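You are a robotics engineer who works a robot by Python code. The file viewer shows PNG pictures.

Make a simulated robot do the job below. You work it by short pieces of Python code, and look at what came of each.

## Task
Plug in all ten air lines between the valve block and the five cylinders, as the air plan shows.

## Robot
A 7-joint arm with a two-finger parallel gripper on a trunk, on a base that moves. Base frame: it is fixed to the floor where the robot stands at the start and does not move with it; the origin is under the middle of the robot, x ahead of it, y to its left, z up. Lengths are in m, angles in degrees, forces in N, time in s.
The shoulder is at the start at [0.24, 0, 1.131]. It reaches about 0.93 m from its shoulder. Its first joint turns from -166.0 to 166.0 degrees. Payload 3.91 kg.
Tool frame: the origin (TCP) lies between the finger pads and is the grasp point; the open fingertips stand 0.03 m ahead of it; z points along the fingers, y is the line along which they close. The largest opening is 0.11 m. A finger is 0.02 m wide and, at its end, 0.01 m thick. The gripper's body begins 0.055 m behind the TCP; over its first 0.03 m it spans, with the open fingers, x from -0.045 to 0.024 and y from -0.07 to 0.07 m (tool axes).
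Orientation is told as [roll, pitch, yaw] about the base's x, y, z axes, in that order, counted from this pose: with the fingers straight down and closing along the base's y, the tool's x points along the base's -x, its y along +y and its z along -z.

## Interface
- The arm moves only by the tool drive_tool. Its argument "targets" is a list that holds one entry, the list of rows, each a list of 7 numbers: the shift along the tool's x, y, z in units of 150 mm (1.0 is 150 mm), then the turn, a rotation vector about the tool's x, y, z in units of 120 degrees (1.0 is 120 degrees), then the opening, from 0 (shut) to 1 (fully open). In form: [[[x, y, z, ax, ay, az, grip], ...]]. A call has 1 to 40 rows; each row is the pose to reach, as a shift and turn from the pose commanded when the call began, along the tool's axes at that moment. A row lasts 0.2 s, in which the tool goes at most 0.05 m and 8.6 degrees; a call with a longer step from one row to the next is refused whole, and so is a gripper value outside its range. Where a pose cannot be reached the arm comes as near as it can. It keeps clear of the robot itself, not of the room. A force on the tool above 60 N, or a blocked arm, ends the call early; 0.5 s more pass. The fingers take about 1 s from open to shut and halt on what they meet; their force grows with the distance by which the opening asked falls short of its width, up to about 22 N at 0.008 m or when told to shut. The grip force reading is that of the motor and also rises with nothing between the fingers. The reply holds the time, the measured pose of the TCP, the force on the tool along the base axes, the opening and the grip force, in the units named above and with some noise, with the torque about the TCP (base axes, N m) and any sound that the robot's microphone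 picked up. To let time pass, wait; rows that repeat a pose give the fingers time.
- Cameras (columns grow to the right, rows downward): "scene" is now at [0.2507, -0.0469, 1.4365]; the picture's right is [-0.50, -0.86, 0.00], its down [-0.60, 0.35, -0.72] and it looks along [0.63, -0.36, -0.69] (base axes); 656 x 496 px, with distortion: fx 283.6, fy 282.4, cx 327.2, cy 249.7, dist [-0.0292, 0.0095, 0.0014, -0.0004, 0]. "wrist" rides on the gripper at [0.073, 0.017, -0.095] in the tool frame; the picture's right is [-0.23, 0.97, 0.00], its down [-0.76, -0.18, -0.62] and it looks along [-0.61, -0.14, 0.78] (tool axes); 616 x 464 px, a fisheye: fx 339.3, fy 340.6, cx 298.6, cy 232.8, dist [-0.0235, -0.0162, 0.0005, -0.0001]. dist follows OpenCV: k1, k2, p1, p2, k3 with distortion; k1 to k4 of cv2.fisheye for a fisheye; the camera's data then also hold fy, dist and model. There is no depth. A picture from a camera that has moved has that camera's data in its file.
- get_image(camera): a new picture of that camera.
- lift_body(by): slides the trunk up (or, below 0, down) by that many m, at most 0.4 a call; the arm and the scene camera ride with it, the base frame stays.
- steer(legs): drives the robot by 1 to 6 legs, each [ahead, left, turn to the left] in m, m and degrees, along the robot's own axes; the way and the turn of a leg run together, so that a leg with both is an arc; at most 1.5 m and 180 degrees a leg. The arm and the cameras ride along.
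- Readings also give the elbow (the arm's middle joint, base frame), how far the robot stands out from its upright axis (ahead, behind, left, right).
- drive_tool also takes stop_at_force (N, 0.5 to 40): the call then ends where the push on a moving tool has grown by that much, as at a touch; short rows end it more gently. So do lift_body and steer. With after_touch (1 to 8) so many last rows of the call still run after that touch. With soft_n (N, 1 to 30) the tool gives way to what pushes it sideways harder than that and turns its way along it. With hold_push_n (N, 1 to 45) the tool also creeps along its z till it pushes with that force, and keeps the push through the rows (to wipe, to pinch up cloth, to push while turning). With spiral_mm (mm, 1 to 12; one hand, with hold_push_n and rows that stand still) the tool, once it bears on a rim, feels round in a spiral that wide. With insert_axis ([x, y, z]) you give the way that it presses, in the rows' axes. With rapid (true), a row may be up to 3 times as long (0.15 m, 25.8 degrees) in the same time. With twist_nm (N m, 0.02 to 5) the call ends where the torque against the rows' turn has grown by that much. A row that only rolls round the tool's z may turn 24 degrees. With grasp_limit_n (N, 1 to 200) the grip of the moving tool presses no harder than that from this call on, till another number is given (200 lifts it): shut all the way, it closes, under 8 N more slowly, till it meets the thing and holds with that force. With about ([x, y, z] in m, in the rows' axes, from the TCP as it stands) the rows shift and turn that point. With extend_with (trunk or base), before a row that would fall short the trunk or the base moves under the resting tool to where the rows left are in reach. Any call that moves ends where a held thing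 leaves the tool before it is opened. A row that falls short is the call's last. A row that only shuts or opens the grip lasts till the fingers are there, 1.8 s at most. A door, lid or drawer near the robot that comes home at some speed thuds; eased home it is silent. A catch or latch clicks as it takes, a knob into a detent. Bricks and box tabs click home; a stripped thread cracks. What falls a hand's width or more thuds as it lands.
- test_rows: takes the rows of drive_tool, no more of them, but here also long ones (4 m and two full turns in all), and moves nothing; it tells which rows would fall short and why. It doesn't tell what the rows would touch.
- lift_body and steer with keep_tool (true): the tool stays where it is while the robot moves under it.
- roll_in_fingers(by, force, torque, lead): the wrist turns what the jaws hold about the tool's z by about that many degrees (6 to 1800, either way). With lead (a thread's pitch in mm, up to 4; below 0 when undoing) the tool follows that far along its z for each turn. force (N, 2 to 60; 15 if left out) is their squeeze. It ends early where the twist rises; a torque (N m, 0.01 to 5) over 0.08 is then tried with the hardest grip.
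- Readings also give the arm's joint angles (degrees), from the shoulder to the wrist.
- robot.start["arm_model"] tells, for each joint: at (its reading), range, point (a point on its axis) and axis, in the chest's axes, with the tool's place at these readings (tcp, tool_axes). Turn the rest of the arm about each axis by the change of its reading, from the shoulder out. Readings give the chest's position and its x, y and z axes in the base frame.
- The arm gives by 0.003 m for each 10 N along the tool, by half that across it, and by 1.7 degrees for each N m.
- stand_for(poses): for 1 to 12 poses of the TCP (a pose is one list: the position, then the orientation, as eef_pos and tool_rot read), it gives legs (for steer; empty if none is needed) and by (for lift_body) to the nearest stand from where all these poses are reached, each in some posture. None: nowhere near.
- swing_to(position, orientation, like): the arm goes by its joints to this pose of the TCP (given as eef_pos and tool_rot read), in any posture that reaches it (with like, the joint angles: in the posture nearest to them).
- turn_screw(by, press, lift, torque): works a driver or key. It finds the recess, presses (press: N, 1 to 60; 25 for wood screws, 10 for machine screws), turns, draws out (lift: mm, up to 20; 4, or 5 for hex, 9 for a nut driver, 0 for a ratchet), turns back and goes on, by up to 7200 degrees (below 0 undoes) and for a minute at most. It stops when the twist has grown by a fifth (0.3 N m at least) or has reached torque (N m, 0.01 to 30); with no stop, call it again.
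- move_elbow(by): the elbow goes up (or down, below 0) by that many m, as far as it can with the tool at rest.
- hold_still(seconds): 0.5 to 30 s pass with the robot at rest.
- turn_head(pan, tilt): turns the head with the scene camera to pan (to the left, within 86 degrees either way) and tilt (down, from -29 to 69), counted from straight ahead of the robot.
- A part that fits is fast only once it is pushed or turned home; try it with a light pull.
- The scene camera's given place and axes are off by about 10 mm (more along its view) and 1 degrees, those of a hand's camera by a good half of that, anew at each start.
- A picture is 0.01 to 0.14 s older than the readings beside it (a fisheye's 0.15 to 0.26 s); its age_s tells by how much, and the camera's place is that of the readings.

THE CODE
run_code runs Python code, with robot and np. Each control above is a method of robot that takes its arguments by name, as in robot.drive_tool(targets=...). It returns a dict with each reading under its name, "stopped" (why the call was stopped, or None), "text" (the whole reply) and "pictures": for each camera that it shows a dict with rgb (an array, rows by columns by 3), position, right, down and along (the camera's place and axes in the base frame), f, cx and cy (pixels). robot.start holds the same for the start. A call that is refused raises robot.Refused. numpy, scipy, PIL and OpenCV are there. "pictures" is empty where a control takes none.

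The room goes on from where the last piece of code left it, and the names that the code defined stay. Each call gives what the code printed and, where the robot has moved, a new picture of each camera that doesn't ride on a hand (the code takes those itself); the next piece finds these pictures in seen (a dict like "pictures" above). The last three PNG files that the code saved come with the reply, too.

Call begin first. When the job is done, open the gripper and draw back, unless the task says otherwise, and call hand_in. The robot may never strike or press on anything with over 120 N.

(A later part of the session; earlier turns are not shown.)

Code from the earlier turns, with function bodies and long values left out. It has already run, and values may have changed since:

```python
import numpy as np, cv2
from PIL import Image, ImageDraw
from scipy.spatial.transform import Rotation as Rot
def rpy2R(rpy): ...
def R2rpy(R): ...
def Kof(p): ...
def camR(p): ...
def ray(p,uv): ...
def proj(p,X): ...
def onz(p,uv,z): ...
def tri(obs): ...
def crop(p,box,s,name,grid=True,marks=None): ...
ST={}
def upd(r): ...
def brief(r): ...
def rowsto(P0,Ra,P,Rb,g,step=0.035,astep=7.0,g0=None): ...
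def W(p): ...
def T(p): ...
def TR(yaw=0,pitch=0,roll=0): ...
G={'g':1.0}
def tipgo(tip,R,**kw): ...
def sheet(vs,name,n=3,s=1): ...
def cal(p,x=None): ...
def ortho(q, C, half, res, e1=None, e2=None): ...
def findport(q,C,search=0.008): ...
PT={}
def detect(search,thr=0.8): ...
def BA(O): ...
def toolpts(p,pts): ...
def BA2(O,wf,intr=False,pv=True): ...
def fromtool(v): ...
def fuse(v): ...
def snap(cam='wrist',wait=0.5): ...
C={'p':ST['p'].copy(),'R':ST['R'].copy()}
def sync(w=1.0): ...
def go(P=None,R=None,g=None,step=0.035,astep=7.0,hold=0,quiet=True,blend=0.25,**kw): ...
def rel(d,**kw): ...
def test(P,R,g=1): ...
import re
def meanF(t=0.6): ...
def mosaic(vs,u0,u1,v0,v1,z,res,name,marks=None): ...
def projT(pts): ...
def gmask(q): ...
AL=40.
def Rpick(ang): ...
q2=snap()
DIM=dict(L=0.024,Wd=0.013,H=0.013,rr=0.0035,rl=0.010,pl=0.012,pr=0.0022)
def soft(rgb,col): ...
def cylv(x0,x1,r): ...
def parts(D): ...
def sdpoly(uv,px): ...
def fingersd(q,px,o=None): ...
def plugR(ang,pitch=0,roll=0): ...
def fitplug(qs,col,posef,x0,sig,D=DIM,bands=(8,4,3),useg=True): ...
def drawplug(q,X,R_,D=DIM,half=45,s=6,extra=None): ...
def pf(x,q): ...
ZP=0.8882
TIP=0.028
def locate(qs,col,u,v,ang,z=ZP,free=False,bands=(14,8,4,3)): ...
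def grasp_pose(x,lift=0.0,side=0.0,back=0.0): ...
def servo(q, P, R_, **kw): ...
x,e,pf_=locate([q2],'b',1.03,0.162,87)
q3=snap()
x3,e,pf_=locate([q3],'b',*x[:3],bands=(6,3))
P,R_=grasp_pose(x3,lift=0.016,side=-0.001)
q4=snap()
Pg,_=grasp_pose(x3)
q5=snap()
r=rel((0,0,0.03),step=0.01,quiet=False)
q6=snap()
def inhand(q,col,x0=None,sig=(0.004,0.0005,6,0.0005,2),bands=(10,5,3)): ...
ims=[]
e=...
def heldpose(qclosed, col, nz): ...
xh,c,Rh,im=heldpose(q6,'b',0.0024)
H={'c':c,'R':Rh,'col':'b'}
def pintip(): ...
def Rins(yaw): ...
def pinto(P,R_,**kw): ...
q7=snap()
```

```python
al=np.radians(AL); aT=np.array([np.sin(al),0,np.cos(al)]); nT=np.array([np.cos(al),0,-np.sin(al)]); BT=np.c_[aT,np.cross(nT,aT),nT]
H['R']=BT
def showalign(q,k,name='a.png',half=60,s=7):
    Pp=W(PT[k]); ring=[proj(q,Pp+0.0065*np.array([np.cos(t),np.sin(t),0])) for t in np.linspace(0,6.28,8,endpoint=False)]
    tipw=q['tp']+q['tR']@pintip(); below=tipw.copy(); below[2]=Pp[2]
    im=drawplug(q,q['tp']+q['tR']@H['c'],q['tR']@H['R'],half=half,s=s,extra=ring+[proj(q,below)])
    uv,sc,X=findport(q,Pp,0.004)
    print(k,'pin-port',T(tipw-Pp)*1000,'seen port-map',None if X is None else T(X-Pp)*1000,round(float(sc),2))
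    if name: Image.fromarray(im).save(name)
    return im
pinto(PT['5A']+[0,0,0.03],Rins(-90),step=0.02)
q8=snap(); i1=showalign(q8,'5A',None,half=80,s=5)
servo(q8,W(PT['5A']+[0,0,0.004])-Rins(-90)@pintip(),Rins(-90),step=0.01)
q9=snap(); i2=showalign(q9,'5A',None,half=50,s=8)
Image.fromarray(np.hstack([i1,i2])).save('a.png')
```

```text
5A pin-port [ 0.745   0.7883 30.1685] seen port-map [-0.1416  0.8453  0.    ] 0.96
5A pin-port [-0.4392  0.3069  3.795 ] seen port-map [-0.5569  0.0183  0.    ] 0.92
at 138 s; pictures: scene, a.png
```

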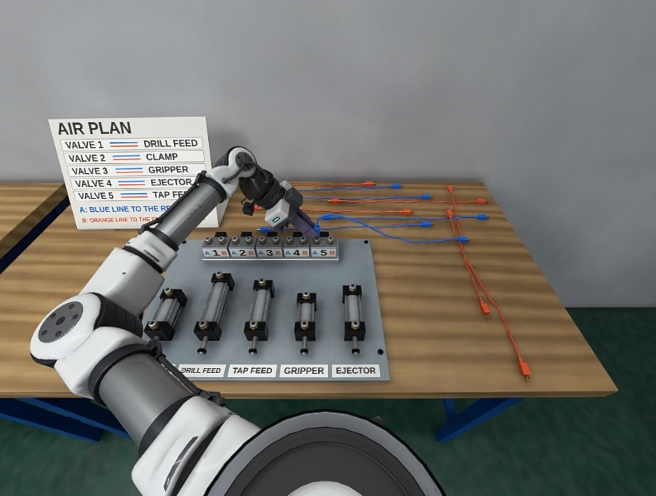

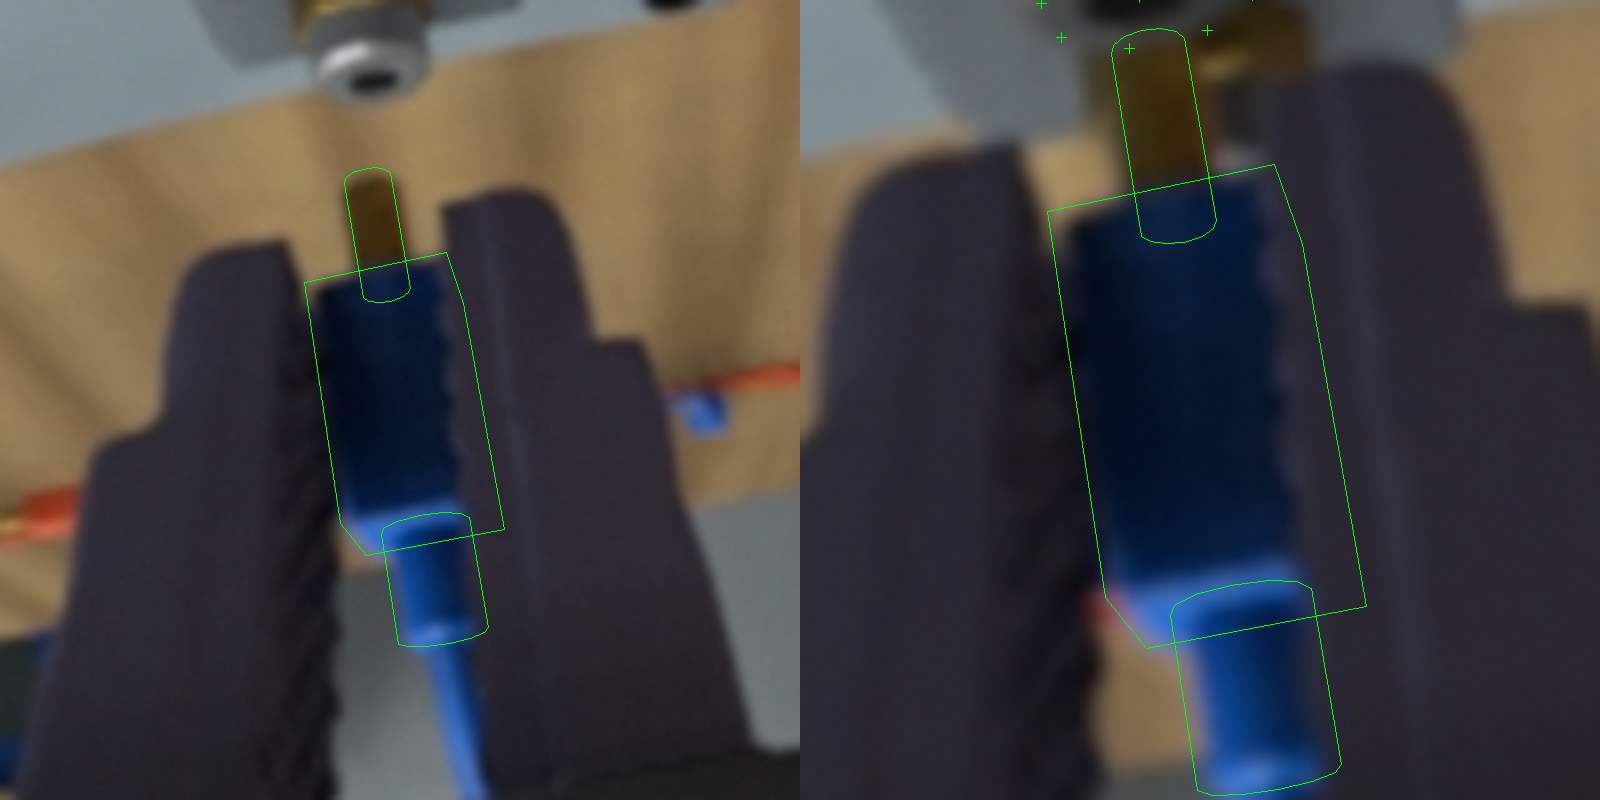

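```python
def depth(k): return (PT[k][2]-(ST['p']+ST['R']@pintip())[2])*1000
def extra(r):
    known=('time','eef_pos','tool_rot','force','torque','opening','gripper_force','joint angles','elbow','trunk travel','robot x','stands out','chest','head pan','joints allow','mean force')
    return ' / '.join(l for l in r['text'].split('\n') if not l.startswith(known))
F0=meanF(); print(F0)
z0=C['p'][2]
for i in range(20):
    r=rel((0,0,-0.001)); ex=extra(r); F=T(meanF(0.5)-F0)
    print(i,'cmd %.1f'%((z0-C['p'][2])*1000),'depth %.1f'%depth('5A'),F.round(1),ST['o'],ex,extra(ST['r']))
    if np.linalg.norm(F)>7: break
q=snap(); crop(q,(240,90,360,250),6,'a.png')
```

```text
[ 0.23 -0.04  0.03]
0 cmd 1.0 depth -2.0 [-0.2  0.1 -0. ] 0.0117  
1 cmd 2.0 depth -1.6 [-0.7 -0.2 -0.2] 0.0117  
2 cmd 3.0 depth -0.9 [-0.1 -0.2 -0.2] 0.0117  
3 cmd 4.0 depth -0.9 [-0.4 -0.5 -0.4] 0.0117  
4 cmd 5.0 depth -0.0 [-1.3  1.2  1.2] 0.0117  
5 cmd 6.0 depth 0.3 [-0.4  2.5  1.3] 0.0117  
6 cmd 7.0 depth 1.8 [-0.3  2.8  2.6] 0.0117  
7 cmd 8.0 depth 2.1 [-0.3  2.5  2.8] 0.0117  
8 cmd 9.0 depth 2.4 [-2.3  2.7  4.1] 0.0117  
9 cmd 10.0 depth 2.9 [-0.5  2.2  3.6] 0.0117  
10 cmd 11.0 depth 3.3 [-0.   2.4  4.8] 0.0117  
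11 cmd 12.0 depth 5.8 [0.1 4.4 6.6] 0.0117
at 151 s; pictures: scene, a.png
```

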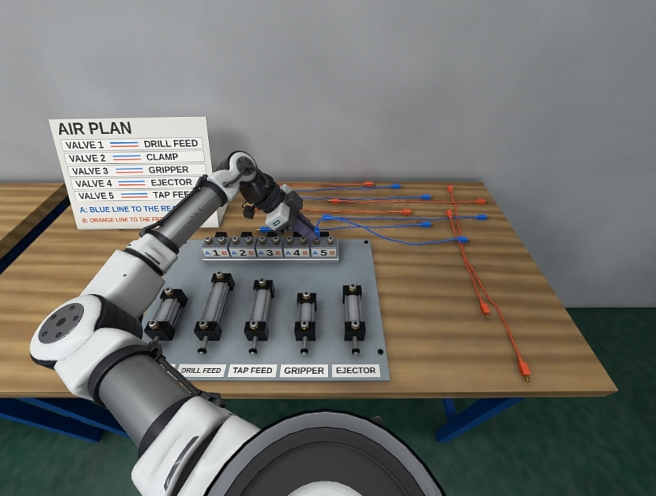

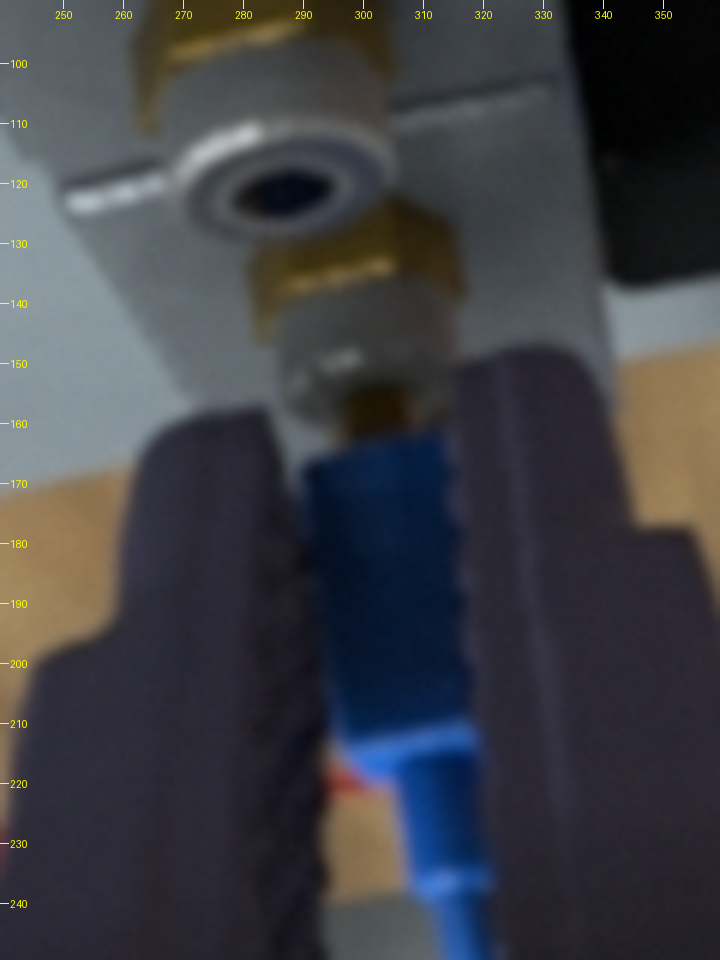

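```python
rel((0,0.0007,0)); print(T(meanF(0.5)-F0))
for i in range(14):
    r=rel((0,0,-0.001)); ex=extra(r); F=T(meanF(0.5)-F0)
    print(i,'cmd %.1f'%((z0-C['p'][2])*1000),'depth %.1f'%depth('5A'),F.round(1),ST['o'],ex,extra(ST['r']))
    if np.linalg.norm(F)>20 or ex or extra(ST['r']): break
q=snap(); crop(q,(240,90,360,250),6,'a.png')
```

```text
[-0.1305  2.7248  5.27  ]
0 cmd 13.0 depth 6.0 [0.  2.7 7. ] 0.0117  
1 cmd 14.0 depth 5.9 [-0.2  2.4  8.7] 0.0117  
2 cmd 15.0 depth 6.6 [-0.5  2.  10.4] 0.0117  
go err 0.0053 0.3 T[0.9308 0.2496 0.983 ] t 155 pos [0.9499, -0.1622, 0.983] rot [0.2, -40.2, -114.9] F [-0.5, 2.5, 10.9] T [-0.15, 0.14, -0.07] open 0.0117 gf 22.2 q [-64.6, 80.3, 83.2, 91.4, -116.7, -79.3, 65.7] | joints allow a turn about the tool's z of: [110.0, -260.0]
3 cmd 16.0 depth 6.8 [-2.1  2.4 11.3] 0.0117  
4 cmd 17.0 depth 9.0 [-2.7  2.5  8.8] 0.0117  
go err 0.0051 0.3 T[0.932  0.2491 0.9807] t 157 pos [0.9508, -0.1631, 0.9807] rot [-0.1, -40.1, -114.7] F [-0.7, 4.1, 9.5] T [-0.1, 0.12, -0.05] open 0.0117 gf 22.2 q [-64.5, 80.2, 83.4, 91.2, -116.6, -79.4, 65.8] | joints allow a turn about the tool's z of: [110.0, -260.0]
5 cmd 18.0 depth 9.4 [-2.9  2.7  8.6] 0.0117  heard: snap
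at 158 s; pictures: scene, a.png
```

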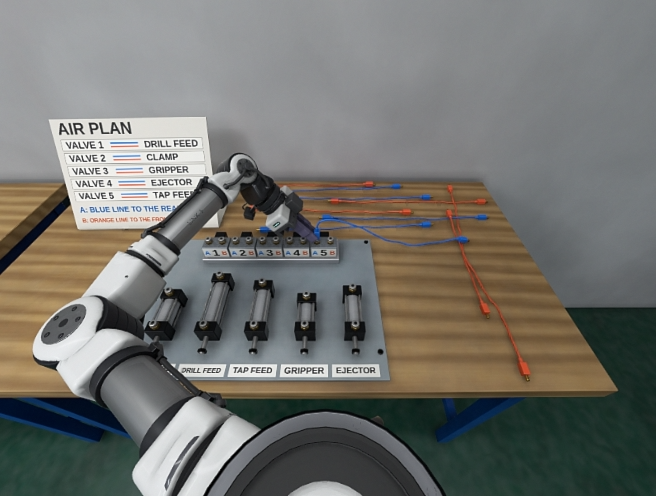

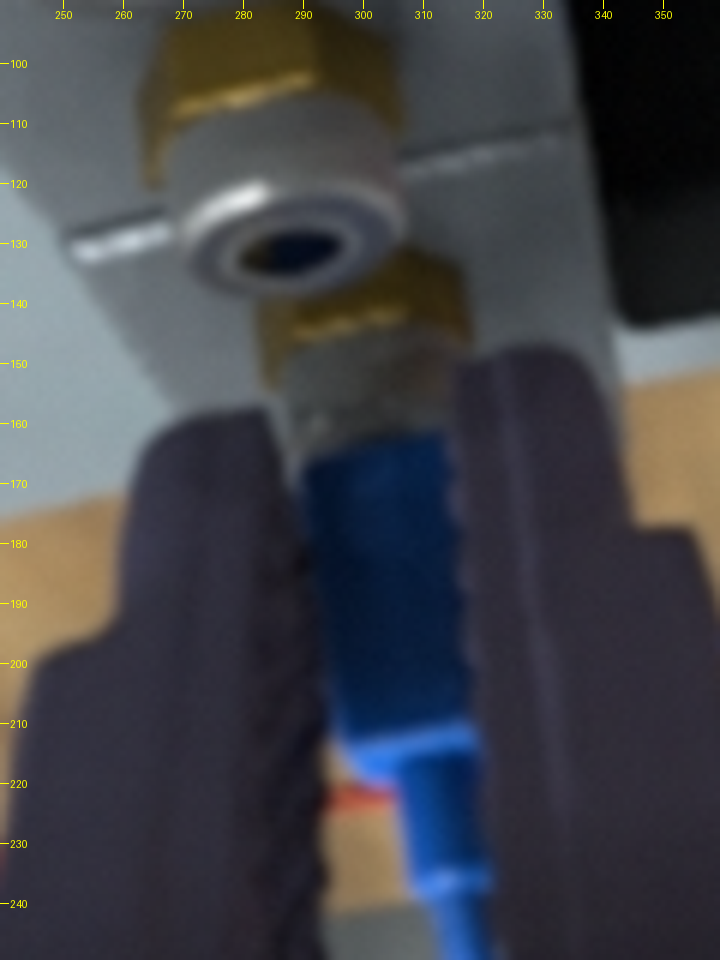

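```python
def step_(dz,k):
    r=rel((0,0,dz)); ex=extra(r); F=T(meanF(0.5)-F0)
    print('cmd %.1f'%((z0-C['p'][2])*1000),'depth %.1f'%depth(k),F.round(1),ST['o'],ex,extra(ST['r'])); return F
for i in range(5):
    F=step_(-0.001,'5A')
    if F[2]>15: break
for i in range(12):
    F=step_(0.0015,'5A')
    if F[2]<-4: break
q=snap(); crop(q,(240,90,360,250),6,'a.png')
```

```text
cmd 19.0 depth 11.0 [-2.7  2.5  8.6] 0.0117  
go err 0.0052 0.2 T[0.9315 0.2499 0.9788] t 160 pos [0.9507, -0.1622, 0.9788] rot [0.1, -40.1, -114.8] F [1.2, 3.9, 11.7] T [-0.14, 0.13, -0.01] open 0.0117 gf 21.8 q [-64.6, 80.0, 83.4, 91.5, -116.3, -79.1, 65.7] | joints allow a turn about the tool's z of: [110.0, -260.0]
cmd 20.0 depth 11.0 [-0.4  4.1 11.6] 0.0117  
go err 0.0061 0.3 T[0.9316 0.2499 0.9787] t 161 pos [0.9508, -0.1622, 0.9787] rot [0.2, -40.2, -114.7] F [-1.2, 5.4, 13.7] T [-0.15, 0.17, -0.05] open 0.0117 gf 22.1 q [-64.6, 79.9, 83.4, 91.4, -116.3, -79.2, 65.8] | joints allow a turn about the tool's z of: [110.0, -260.0]
cmd 21.0 depth 11.0 [-2.4  4.6 13.3] 0.0117  
go err 0.0070 0.3 T[0.9315 0.25   0.9786] t 162 pos [0.9508, -0.1621, 0.9786] rot [0.2, -40.2, -114.8] F [1.9, 3.3, 14.9] T [-0.24, 0.1, -0.02] open 0.0117 gf 22.2 q [-64.6, 79.8, 83.4, 91.3, -116.3, -79.2, 65.9] | joints allow a turn about the tool's z of: [110.0, -260.0]
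cmd 22.0 depth 11.0 [-0.5  4.  15.5] 0.0117  
go err 0.0055 0.5 T[0.9315 0.25   0.9786] t 163 pos [0.9507, -0.1621, 0.9786] rot [0.2, -40.4, -114.7] F [1.0, 2.8, 11.2] T [-0.22, 0.1, 0.01] open 0.0117 gf 21.8 q [-64.7, 79.7, 83.3, 91.4, -116.3, -79.2, 65.8] | joints allow a turn about the tool's z of: [110.0, -260.0]
cmd 20.5 depth 11.1 [-0.6  3.9 11.3] 0.0117  
cmd 19.0 depth 11.1 [-0.6  4.5  9.4] 0.0117  
cmd 17.5 depth 11.1 [-0.2  4.4  7.2] 0.0117  
cmd 16.0 depth 11.0 [-0.8  4.   3.6] 0.0117  
cmd 14.5 depth 11.0 [-0.7  4.2 -0.2] 0.0117  
cmd 13.0 depth 10.9 [-0.6  4.3 -2.2] 0.0117  
cmd 11.5 depth 11.0 [-0.6  4.7 -4.2] 0.0117
at 169 s; pictures: scene, a.png
```

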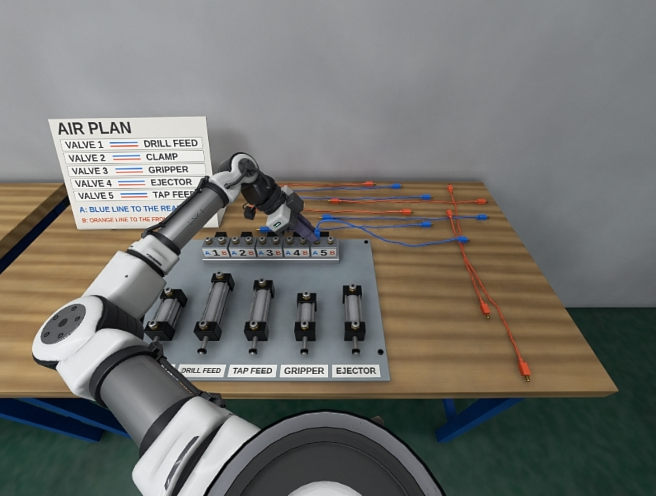

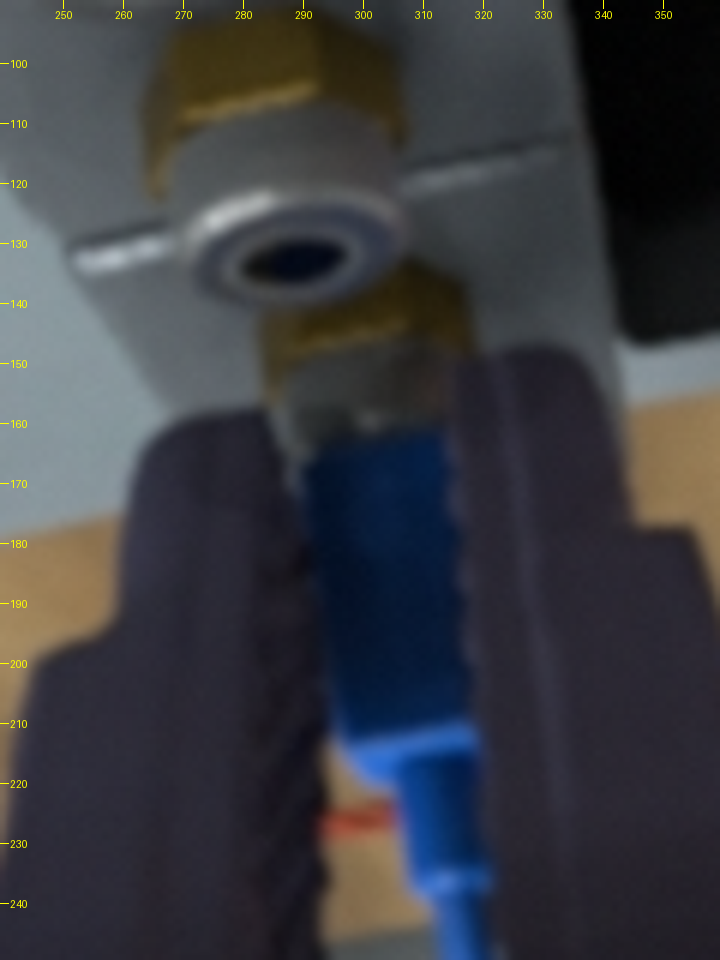

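```python
rel((0,0.001,-0.0028)); print(T(meanF()-F0))
go(g=0.02/0.11,hold=2,blend=0)
go(C['p']-C['R'][:,2]*0.04+W((0,0.01,0)),step=0.01,quiet=False)
qa=snap()
rel((0,0,0.1))
tipgo((0.99,0.0,1.12),TR(0,0),g=0.4)
tipgo((1.0,-0.17,1.0),TR(0,0),g=1.0); qb=snap()
sheet([qa,qb],'a.png',2,1.5)
mosaic([qb],0.9,1.15,-0.33,0.02,0.887,0.0003,'b.png')
```

```text
[-0.5635  2.7567  2.48  ]
go err 0.0022 0.4 T[0.9309 0.2838 1.0103] t 173 pos [0.9643, -0.1311, 1.0103] rot [0.0, -39.8, -114.9] F [0.8, 0.0, 0.1] T [0.02, 0.01, -0.03] open 0.0199 gf 0.1 q [-66.0, 82.6, 80.6, 88.5, -119.0, -83.9, 67.7] | joints allow a turn about the tool's z of: [110.0, -260.0]
at 180 s; pictures: scene, a.png, b.png
```

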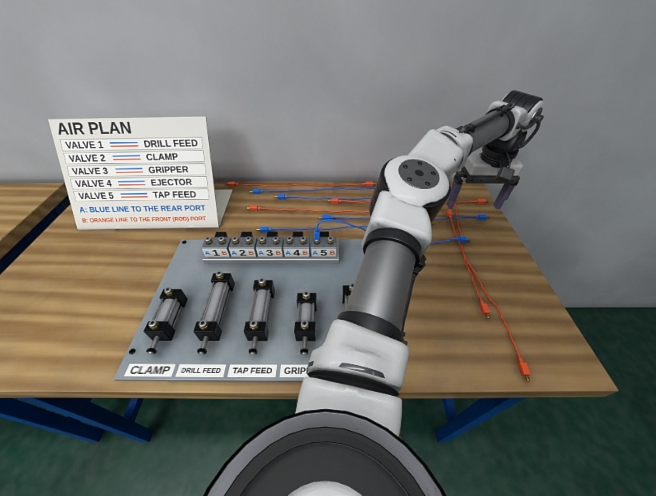

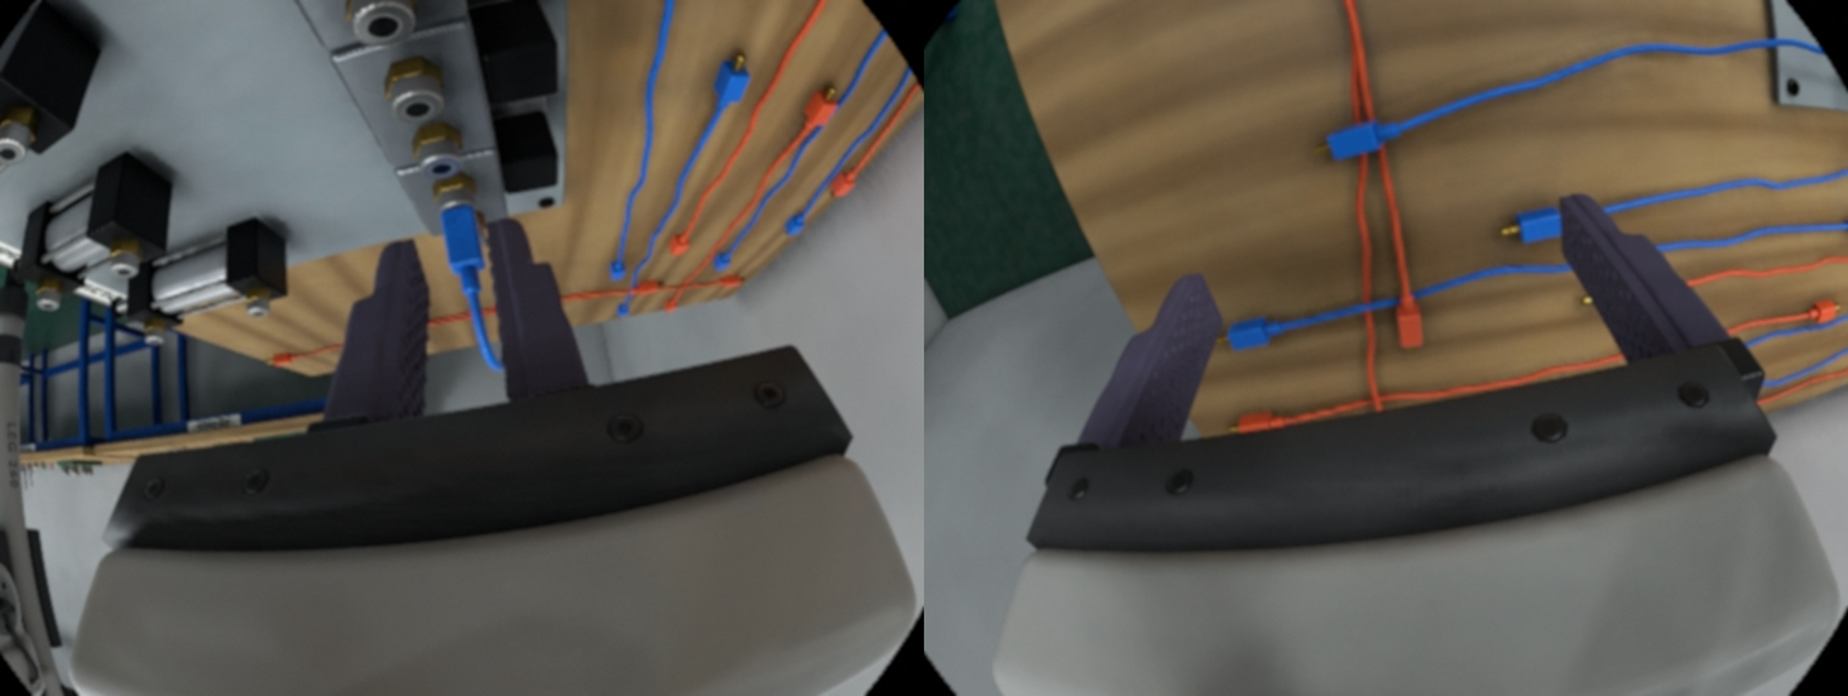

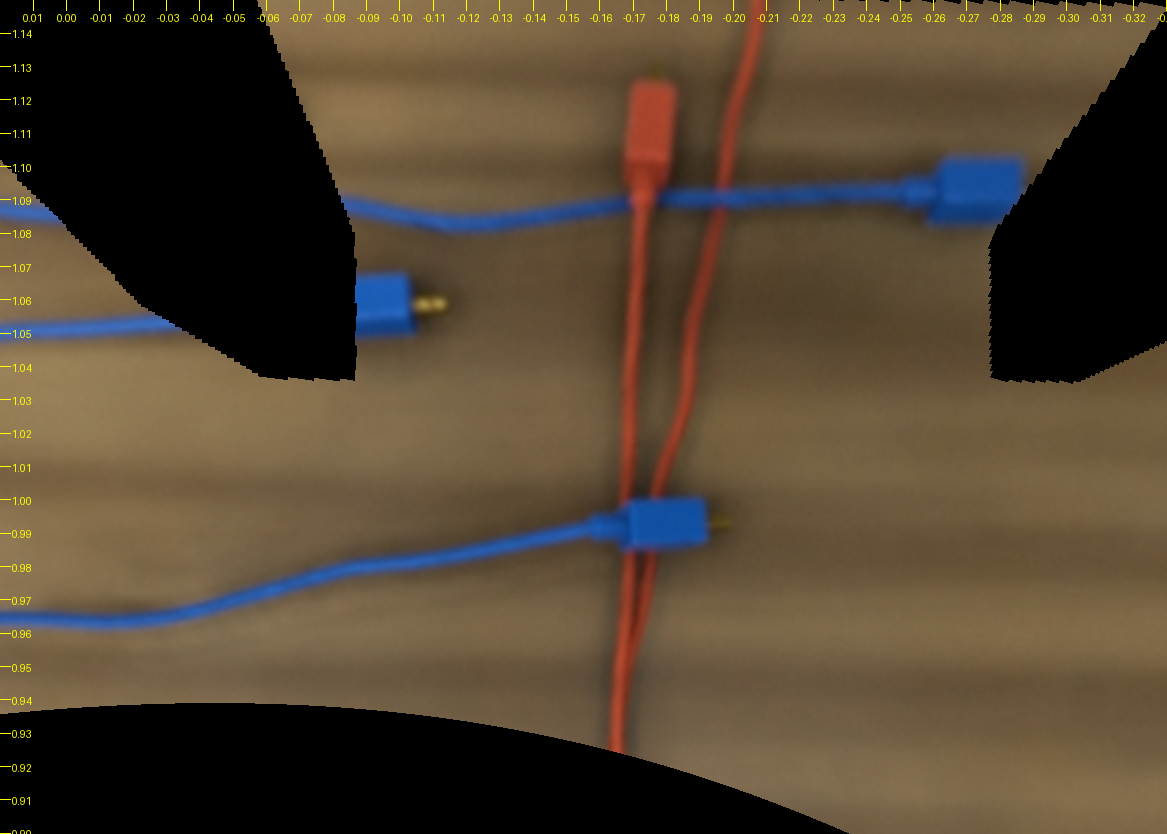

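```python
def C0(): return np.array([0,0,TIP])-aT*(0.01*np.sin(al)-0.0005)-nT*(0.01*np.cos(al)+0.001-0.0062)
def grasp_pose(x,lift=0.0,side=0.0,back=0.0):
    Rp=plugR(x[2],x[4],x[5]); R_=Rp@BT.T
    return W((x[0],x[1],x[3]))-R_@C0()+np.array([0,0,lift])+R_[:,1]*side-Rp[:,0]*back,R_
x=np.array([0.992,-0.18,-86,0.892,0,0])
tipgo((1.0,-0.18,0.96),TR(0,-15),g=1); qc=snap()
rel((0,0,0.05))
P,R_=grasp_pose(x,lift=0.07); print(test(P,R_))
go(P,R_,g=0.4,quiet=False); qd=snap()
qs=[qb,qc,qd]
x,e,pf_=locate(qs,'b',*x[:3],z=0.892,free=True); print(x,e)
Image.fromarray(np.hstack([drawplug(q,*pf_(x,q),half=45,s=6) for q in qs])).save('a.png')
```

```text
every row is in reach
go err 0.0008 0.3 T[ 0.9907 -0.1641  0.9831] t 186 pos [0.8315, -0.5631, 0.9831] rot [0.3, 50.1, 69.4] F [-0.2, -0.2, 0.4] T [0.0, 0.03, 0.02] open 0.0441 gf 0.1 q [-18.5, 85.5, 90.2, 76.8, -115.3, -46.2, -140.0] | joints allow a turn about the tool's z of: [310.0, -60.0]
[  0.992   -0.1778 -82.762    0.8898 -19.0174   7.8067] 0.1714157866658944
at 186 s; pictures: scene, a.png
```

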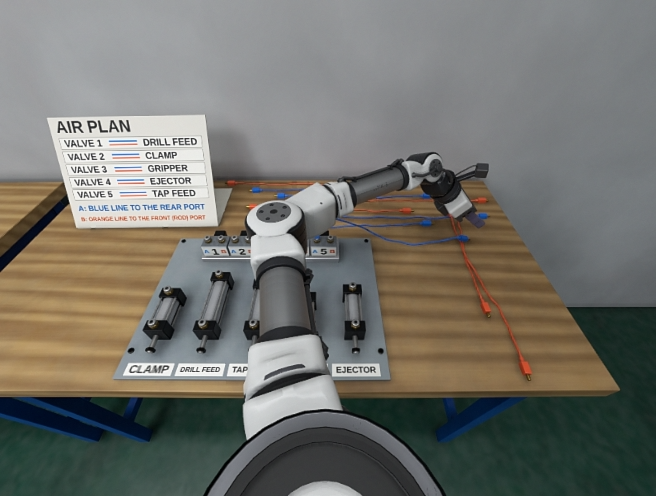

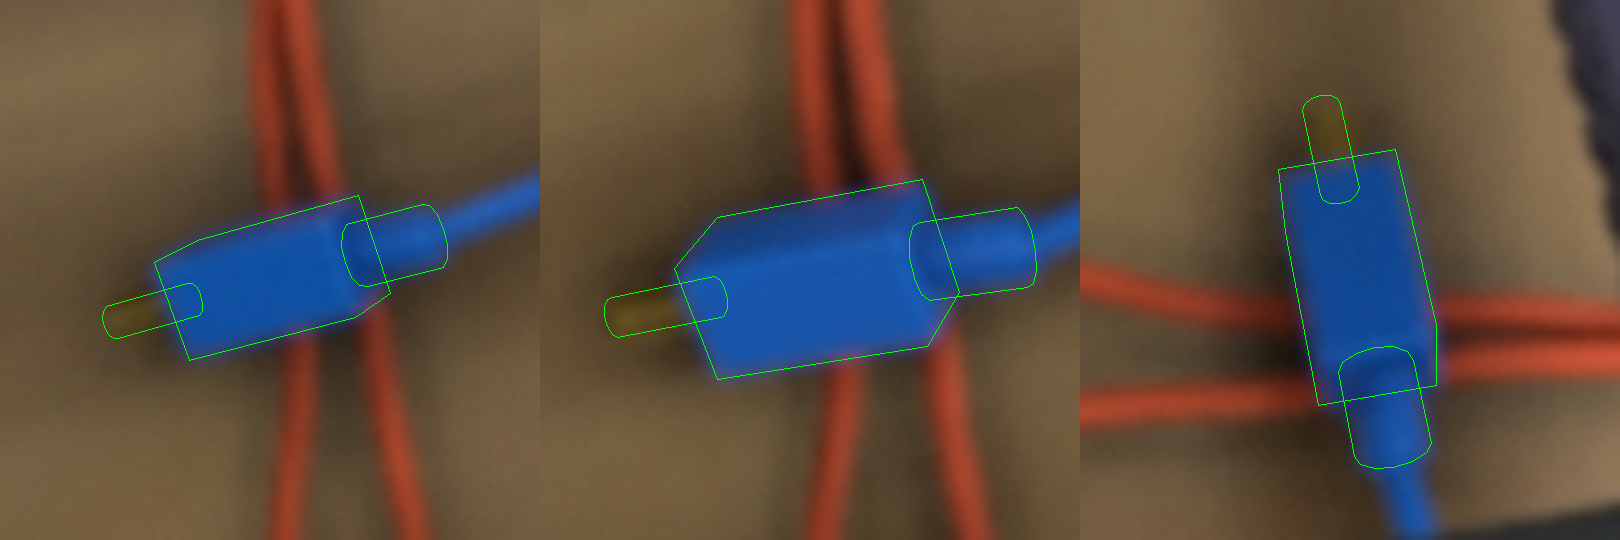

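```python
ZT=0.880; ZP=0.8863; TIP=0.030
def snd(r):
    m=re.findall(r'heard: ([^\n]*)',r['text']); return m
def fitheld(q,col,c,Rh):
    # refine only the shift along the pin
    def pf(x,q): return q['tp']+q['tR']@(c+Rh[:,0]*x[0]),q['tR']@Rh,DIM
    x,e=fitplug([q],col,pf,[0.],[0.004],bands=(8,4,3),useg=lambda q,px: fingersd(q,px)>1.0)
    return c+Rh[:,0]*x[0],x[0],e
def grab(x,col,op=0.022,side=0.0,touch=True,lift=0.0):
    global q_pre,q_at,q_held
    x=np.array(x,float)
    q=snap(); P,R_=grasp_pose(x,lift=0.018,side=side)
    servo(q,P,R_,g=op/0.11,hold=2,step=0.02)
    q_pre=q=snap()
    def pf(y,q): return W((y[0],y[1],x[3])),plugR(y[2],x[4],x[5]),DIM
    y,e=fitplug([q],col,pf,x[:3],[.01,.01,10],bands=(6,3)); print('refit',y,round(e,3),'shift mm',((y-x[:3])[:2]*1000).round(1))
    i1=drawplug(q,*pf(y,q),half=60,s=4)
    if e>0.3 or np.linalg.norm((y-x[:3])[:2])>0.005:
        Image.fromarray(i1).save('a.png'); raise RuntimeError('plug fit poor')
    x[:3]=y
    P,R_=grasp_pose(x,lift=0.018,side=side); servo(q,P,R_)
    r=quietgo(C['p']-[0,0,0.018+(0.004 if touch else -lift)],step=0.002,stop_at_force=2.5)
    q_at=snap(); Pg,_=grasp_pose(x); dz=(q_at['tp']-Pg)[2]; print('touch',bool(r['stopped']),'above planned mm',round(dz*1000,1))
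    if dz>0.0055:
        Image.fromarray(np.hstack([i1,drawplug(q_at,*pf(y,q_at),half=60,s=4)])).save('a.png'); raise RuntimeError('stopped too high')
    up=0.0005 if r['stopped'] else 0
    if up: rel((0,0,up))
    go(g=0,hold=2,blend=0)
    c=(W((x[0],x[1],x[3]))-q_at['tp']-[0,0,up])@q_at['tR']; c[1]=0
    rel((0,0,0.025),step=0.01)
    q_held=snap(); c,ds,e=fitheld(q_held,col,c,BT)
    H.update(c=c,R=BT,col=col); print('opening',ST['o'],'held a,n mm',round((c-C0())@aT*1000,1),round((c-C0())@nT*1000,1),'fit',round(ds*1000,1),round(e,3))
    i2=drawplug(q_held,q_held['tp']+q_held['tR']@c,q_held['tR']@BT,half=60,s=4)
    Image.fromarray(np.hstack([i1,i2])).save('a.png')
def quietgo(P,R=None,**kw):
    import io,contextlib
    with contextlib.redirect_stdout(io.StringIO()): r=go(P,R,blend=0,**kw)
    return r
x[5]=4
grab(x,'b',touch=False,lift=0.0005)
```

```text
refit [  0.9923  -0.177  -82.7897] 0.148 shift mm [0.2 0.8]
touch False above planned mm 0.2
opening 0.0121 held a,n mm 0.6 -0.2 fit 0.3 0.265
at 195 s; pictures: scene, a.png
```

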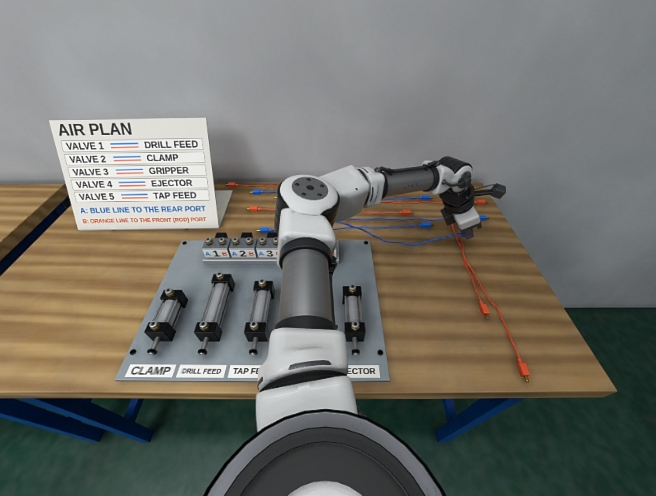

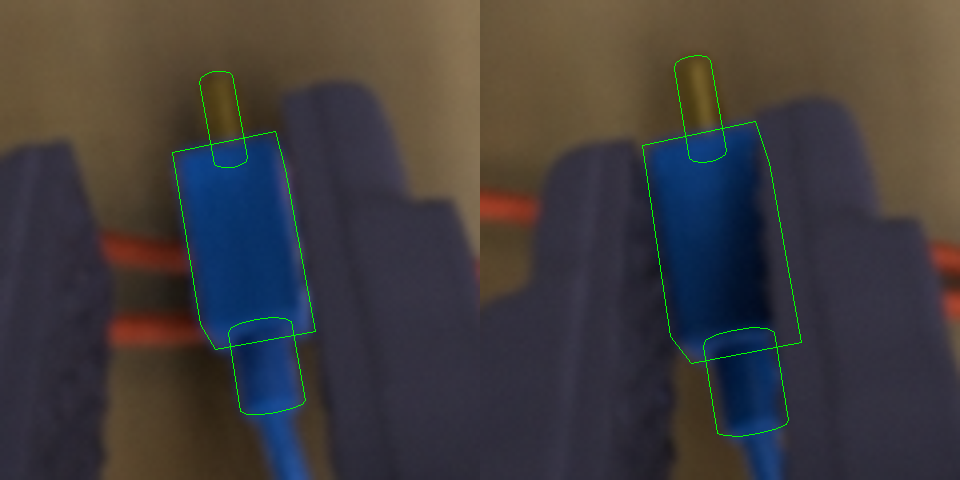

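```python
def path(wps,pt=None,step=0.025,astep=7.0,dry=False,**kw):
    # wps: (table point, R) for tool point pt (default: the held pin's tip)
    if pt is None: pt=pintip()
    poses=[]; p0=C['p']+C['R']@pt; Ra=C['R']
    for P,Rb in wps:
        p1=W(P); rv=Rot.from_matrix(Ra.T@Rb).as_rotvec()
        n=max(1,int(np.ceil(max(np.linalg.norm(p1-p0)/step,np.degrees(np.linalg.norm(rv))/astep))))
        for k in range(1,n+1):
            Rk=Ra@Rot.from_rotvec(rv*k/n).as_matrix(); poses.append((p0+(p1-p0)*k/n-Rk@pt,Rk))
        p0,Ra=p1,Rb
    def rows(ps): return [list(C['R'].T@(p-C['p'])/0.15)+list(Rot.from_matrix(C['R'].T@R_).as_rotvec(degrees=True)/120)+[G['g']] for p,R_ in ps]
    sub=poses[::-1][::max(1,int(np.ceil(len(poses)/38)))][::-1]
    t=robot.test_rows(targets=[rows(sub)])['text']
    if dry or 'every row is in reach' not in t:
        print('TEST (%d rows):'%len(sub),t)
        if not dry: raise RuntimeError('path not in reach')
        return 'every row is in reach' in t
    i=0
    while i<len(poses):
        j=i+1
        while j<len(poses) and j-i<40 and np.degrees(Rot.from_matrix(C['R'].T@poses[j][1]).magnitude())<150: j+=1
        r=upd(robot.drive_tool(targets=[rows(poses[i:j])],**kw)); C['p'],C['R']=poses[j-1][0].copy(),poses[j-1][1].copy(); i=j
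        if snd(r): print('HEARD',snd(r))
        if r['stopped'] or 'out of reach' in r['text']:
            sync(); print(brief(r)); raise RuntimeError('path stopped')
        sync(0.25)
    print('at',T(ST['p']+ST['R']@pt),'F',r['force'],'q',r['joint angles'],'elbow',T(r['elbow']))
    return r
path([((0.97,-0.13,1.0),TR(90,0)),((0.90,-0.04,1.04),Rins(70)),((0.83,0.08,1.04),Rins(35))])
s1=snap('scene')
path([((0.81,0.2,1.04),Rins(0)),((0.808,0.345,1.0),Rins(-45))])
q=snap(); sheet([q],'a.png',1,1.5); crop(s1,(150,130,500,380),4,'b.png')
```

```text
at [0.8292 0.0798 1.0416] F [-0.3, -0.5, 0.1] q [-32.6, 114.6, 87.6, 130.2, -80.5, -103.0, -130.9] elbow [0.7062 0.3474 1.3141]
TEST (12 rows): would fall short: row 4, 5, 6, 7, 8, 9, 10, 11 (row 4: joint 4 at its end (1 is at the shoulder); short by 0.01 m and 2.0 degrees; another posture of the arm reaches the last pose; with extend_with the robot looks for a place from which the rows are in reach)
Traceback (most recent call last):
  File "code32", line 32, in <module>
    path([((0.81,0.2,1.04),Rins(0)),((0.808,0.345,1.0),Rins(-45))])
    ~~~~^^^^^^^^^^^^^^^^^^^^^^^^^^^^^^^^^^^^^^^^^^^^^^^^^^^^^^^^^^^
  File "code32", line 17, in path
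    if not dry: raise RuntimeError('path not in reach')
                ^^^^^^^^^^^^^^^^^^^^^^^^^^^^^^^^^^^^^^^
RuntimeError: path not in reach
at 199 s; pictures: scene
```

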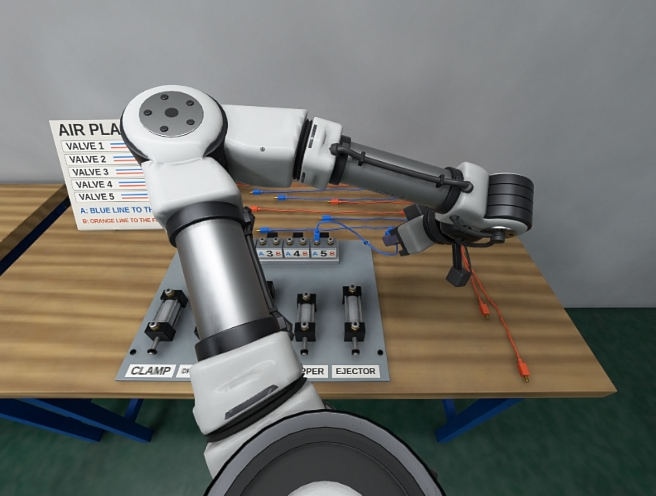

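```python
def base(du,dv,keep=False):
    t0=ST['r']['time']
    r=upd(robot.steer(legs=[[du,dv,0]],keep_tool=keep)); sync()
    b=r['robot x, y, heading']; print('base',T((b[0],b[1],0))[:2],b[2],'dt',round(r['time']-t0,1),'tool',T(ST['p']),r['stopped'],extra(r),r['joint angles'])
    return r
base(-0.15,0,True)
s1=snap('scene'); q=snap()
crop(s1,(150,130,500,380),4,'b.png'); sheet([q],'a.png',1,1.5)
```

```text
base [0.0185 0.1981] -24.8 dt 3.5 tool [0.8104 0.0678 1.0816] None  [-27.8, 110.8, 94.5, 104.7, -71.6, -95.1, -111.1]
at 204 s; pictures: scene, b.png, a.png
```

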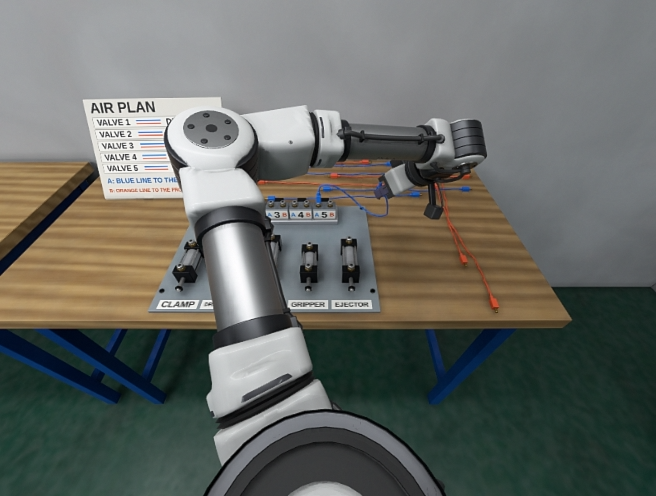

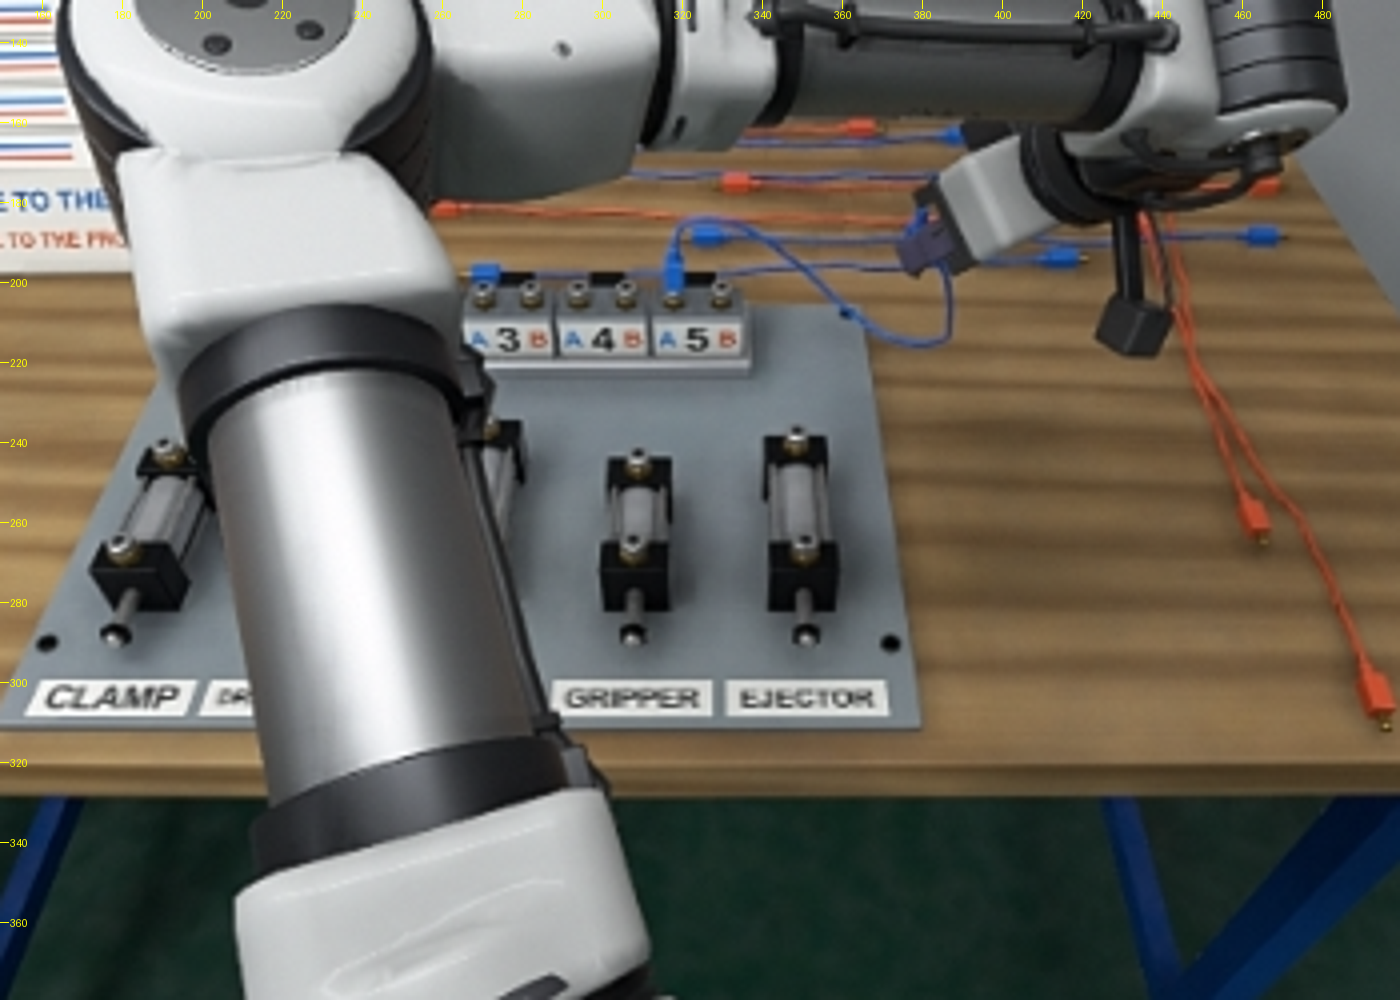

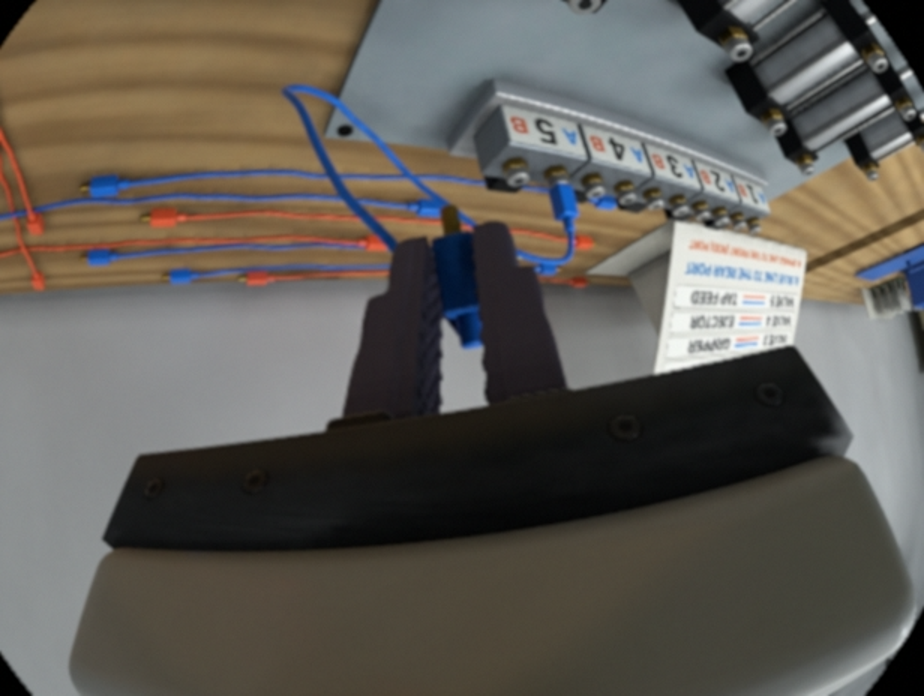

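```python
path([((0.78,0.08,1.12),Rins(30)),((0.73,0.2,1.13),Rins(0)),((0.73,0.36,1.10),Rins(-30))])
s1=snap('scene'); q1=snap()
path([((0.78,0.36,1.02),Rins(-40)),((0.808,0.345,0.985),Rins(-40))])
q=snap(); sheet([q1,q],'a.png',2,1.5); crop(s1,(150,130,500,380),4,'b.png')
```

```text
at [0.7295 0.3578 1.1003] F [-0.1, 1.5, 0.1] q [-88.0, 82.9, 61.7, 117.2, -97.2, -78.1, 0.4] elbow [0.3041 0.5593 1.1216]
at [0.8064 0.3437 0.9847] F [-0.4, 0.1, -0.4] q [-78.9, 74.2, 72.7, 105.0, -90.7, -72.2, 17.9] elbow [0.3593 0.532  1.0635]
at 211 s; pictures: scene, a.png, b.png
```

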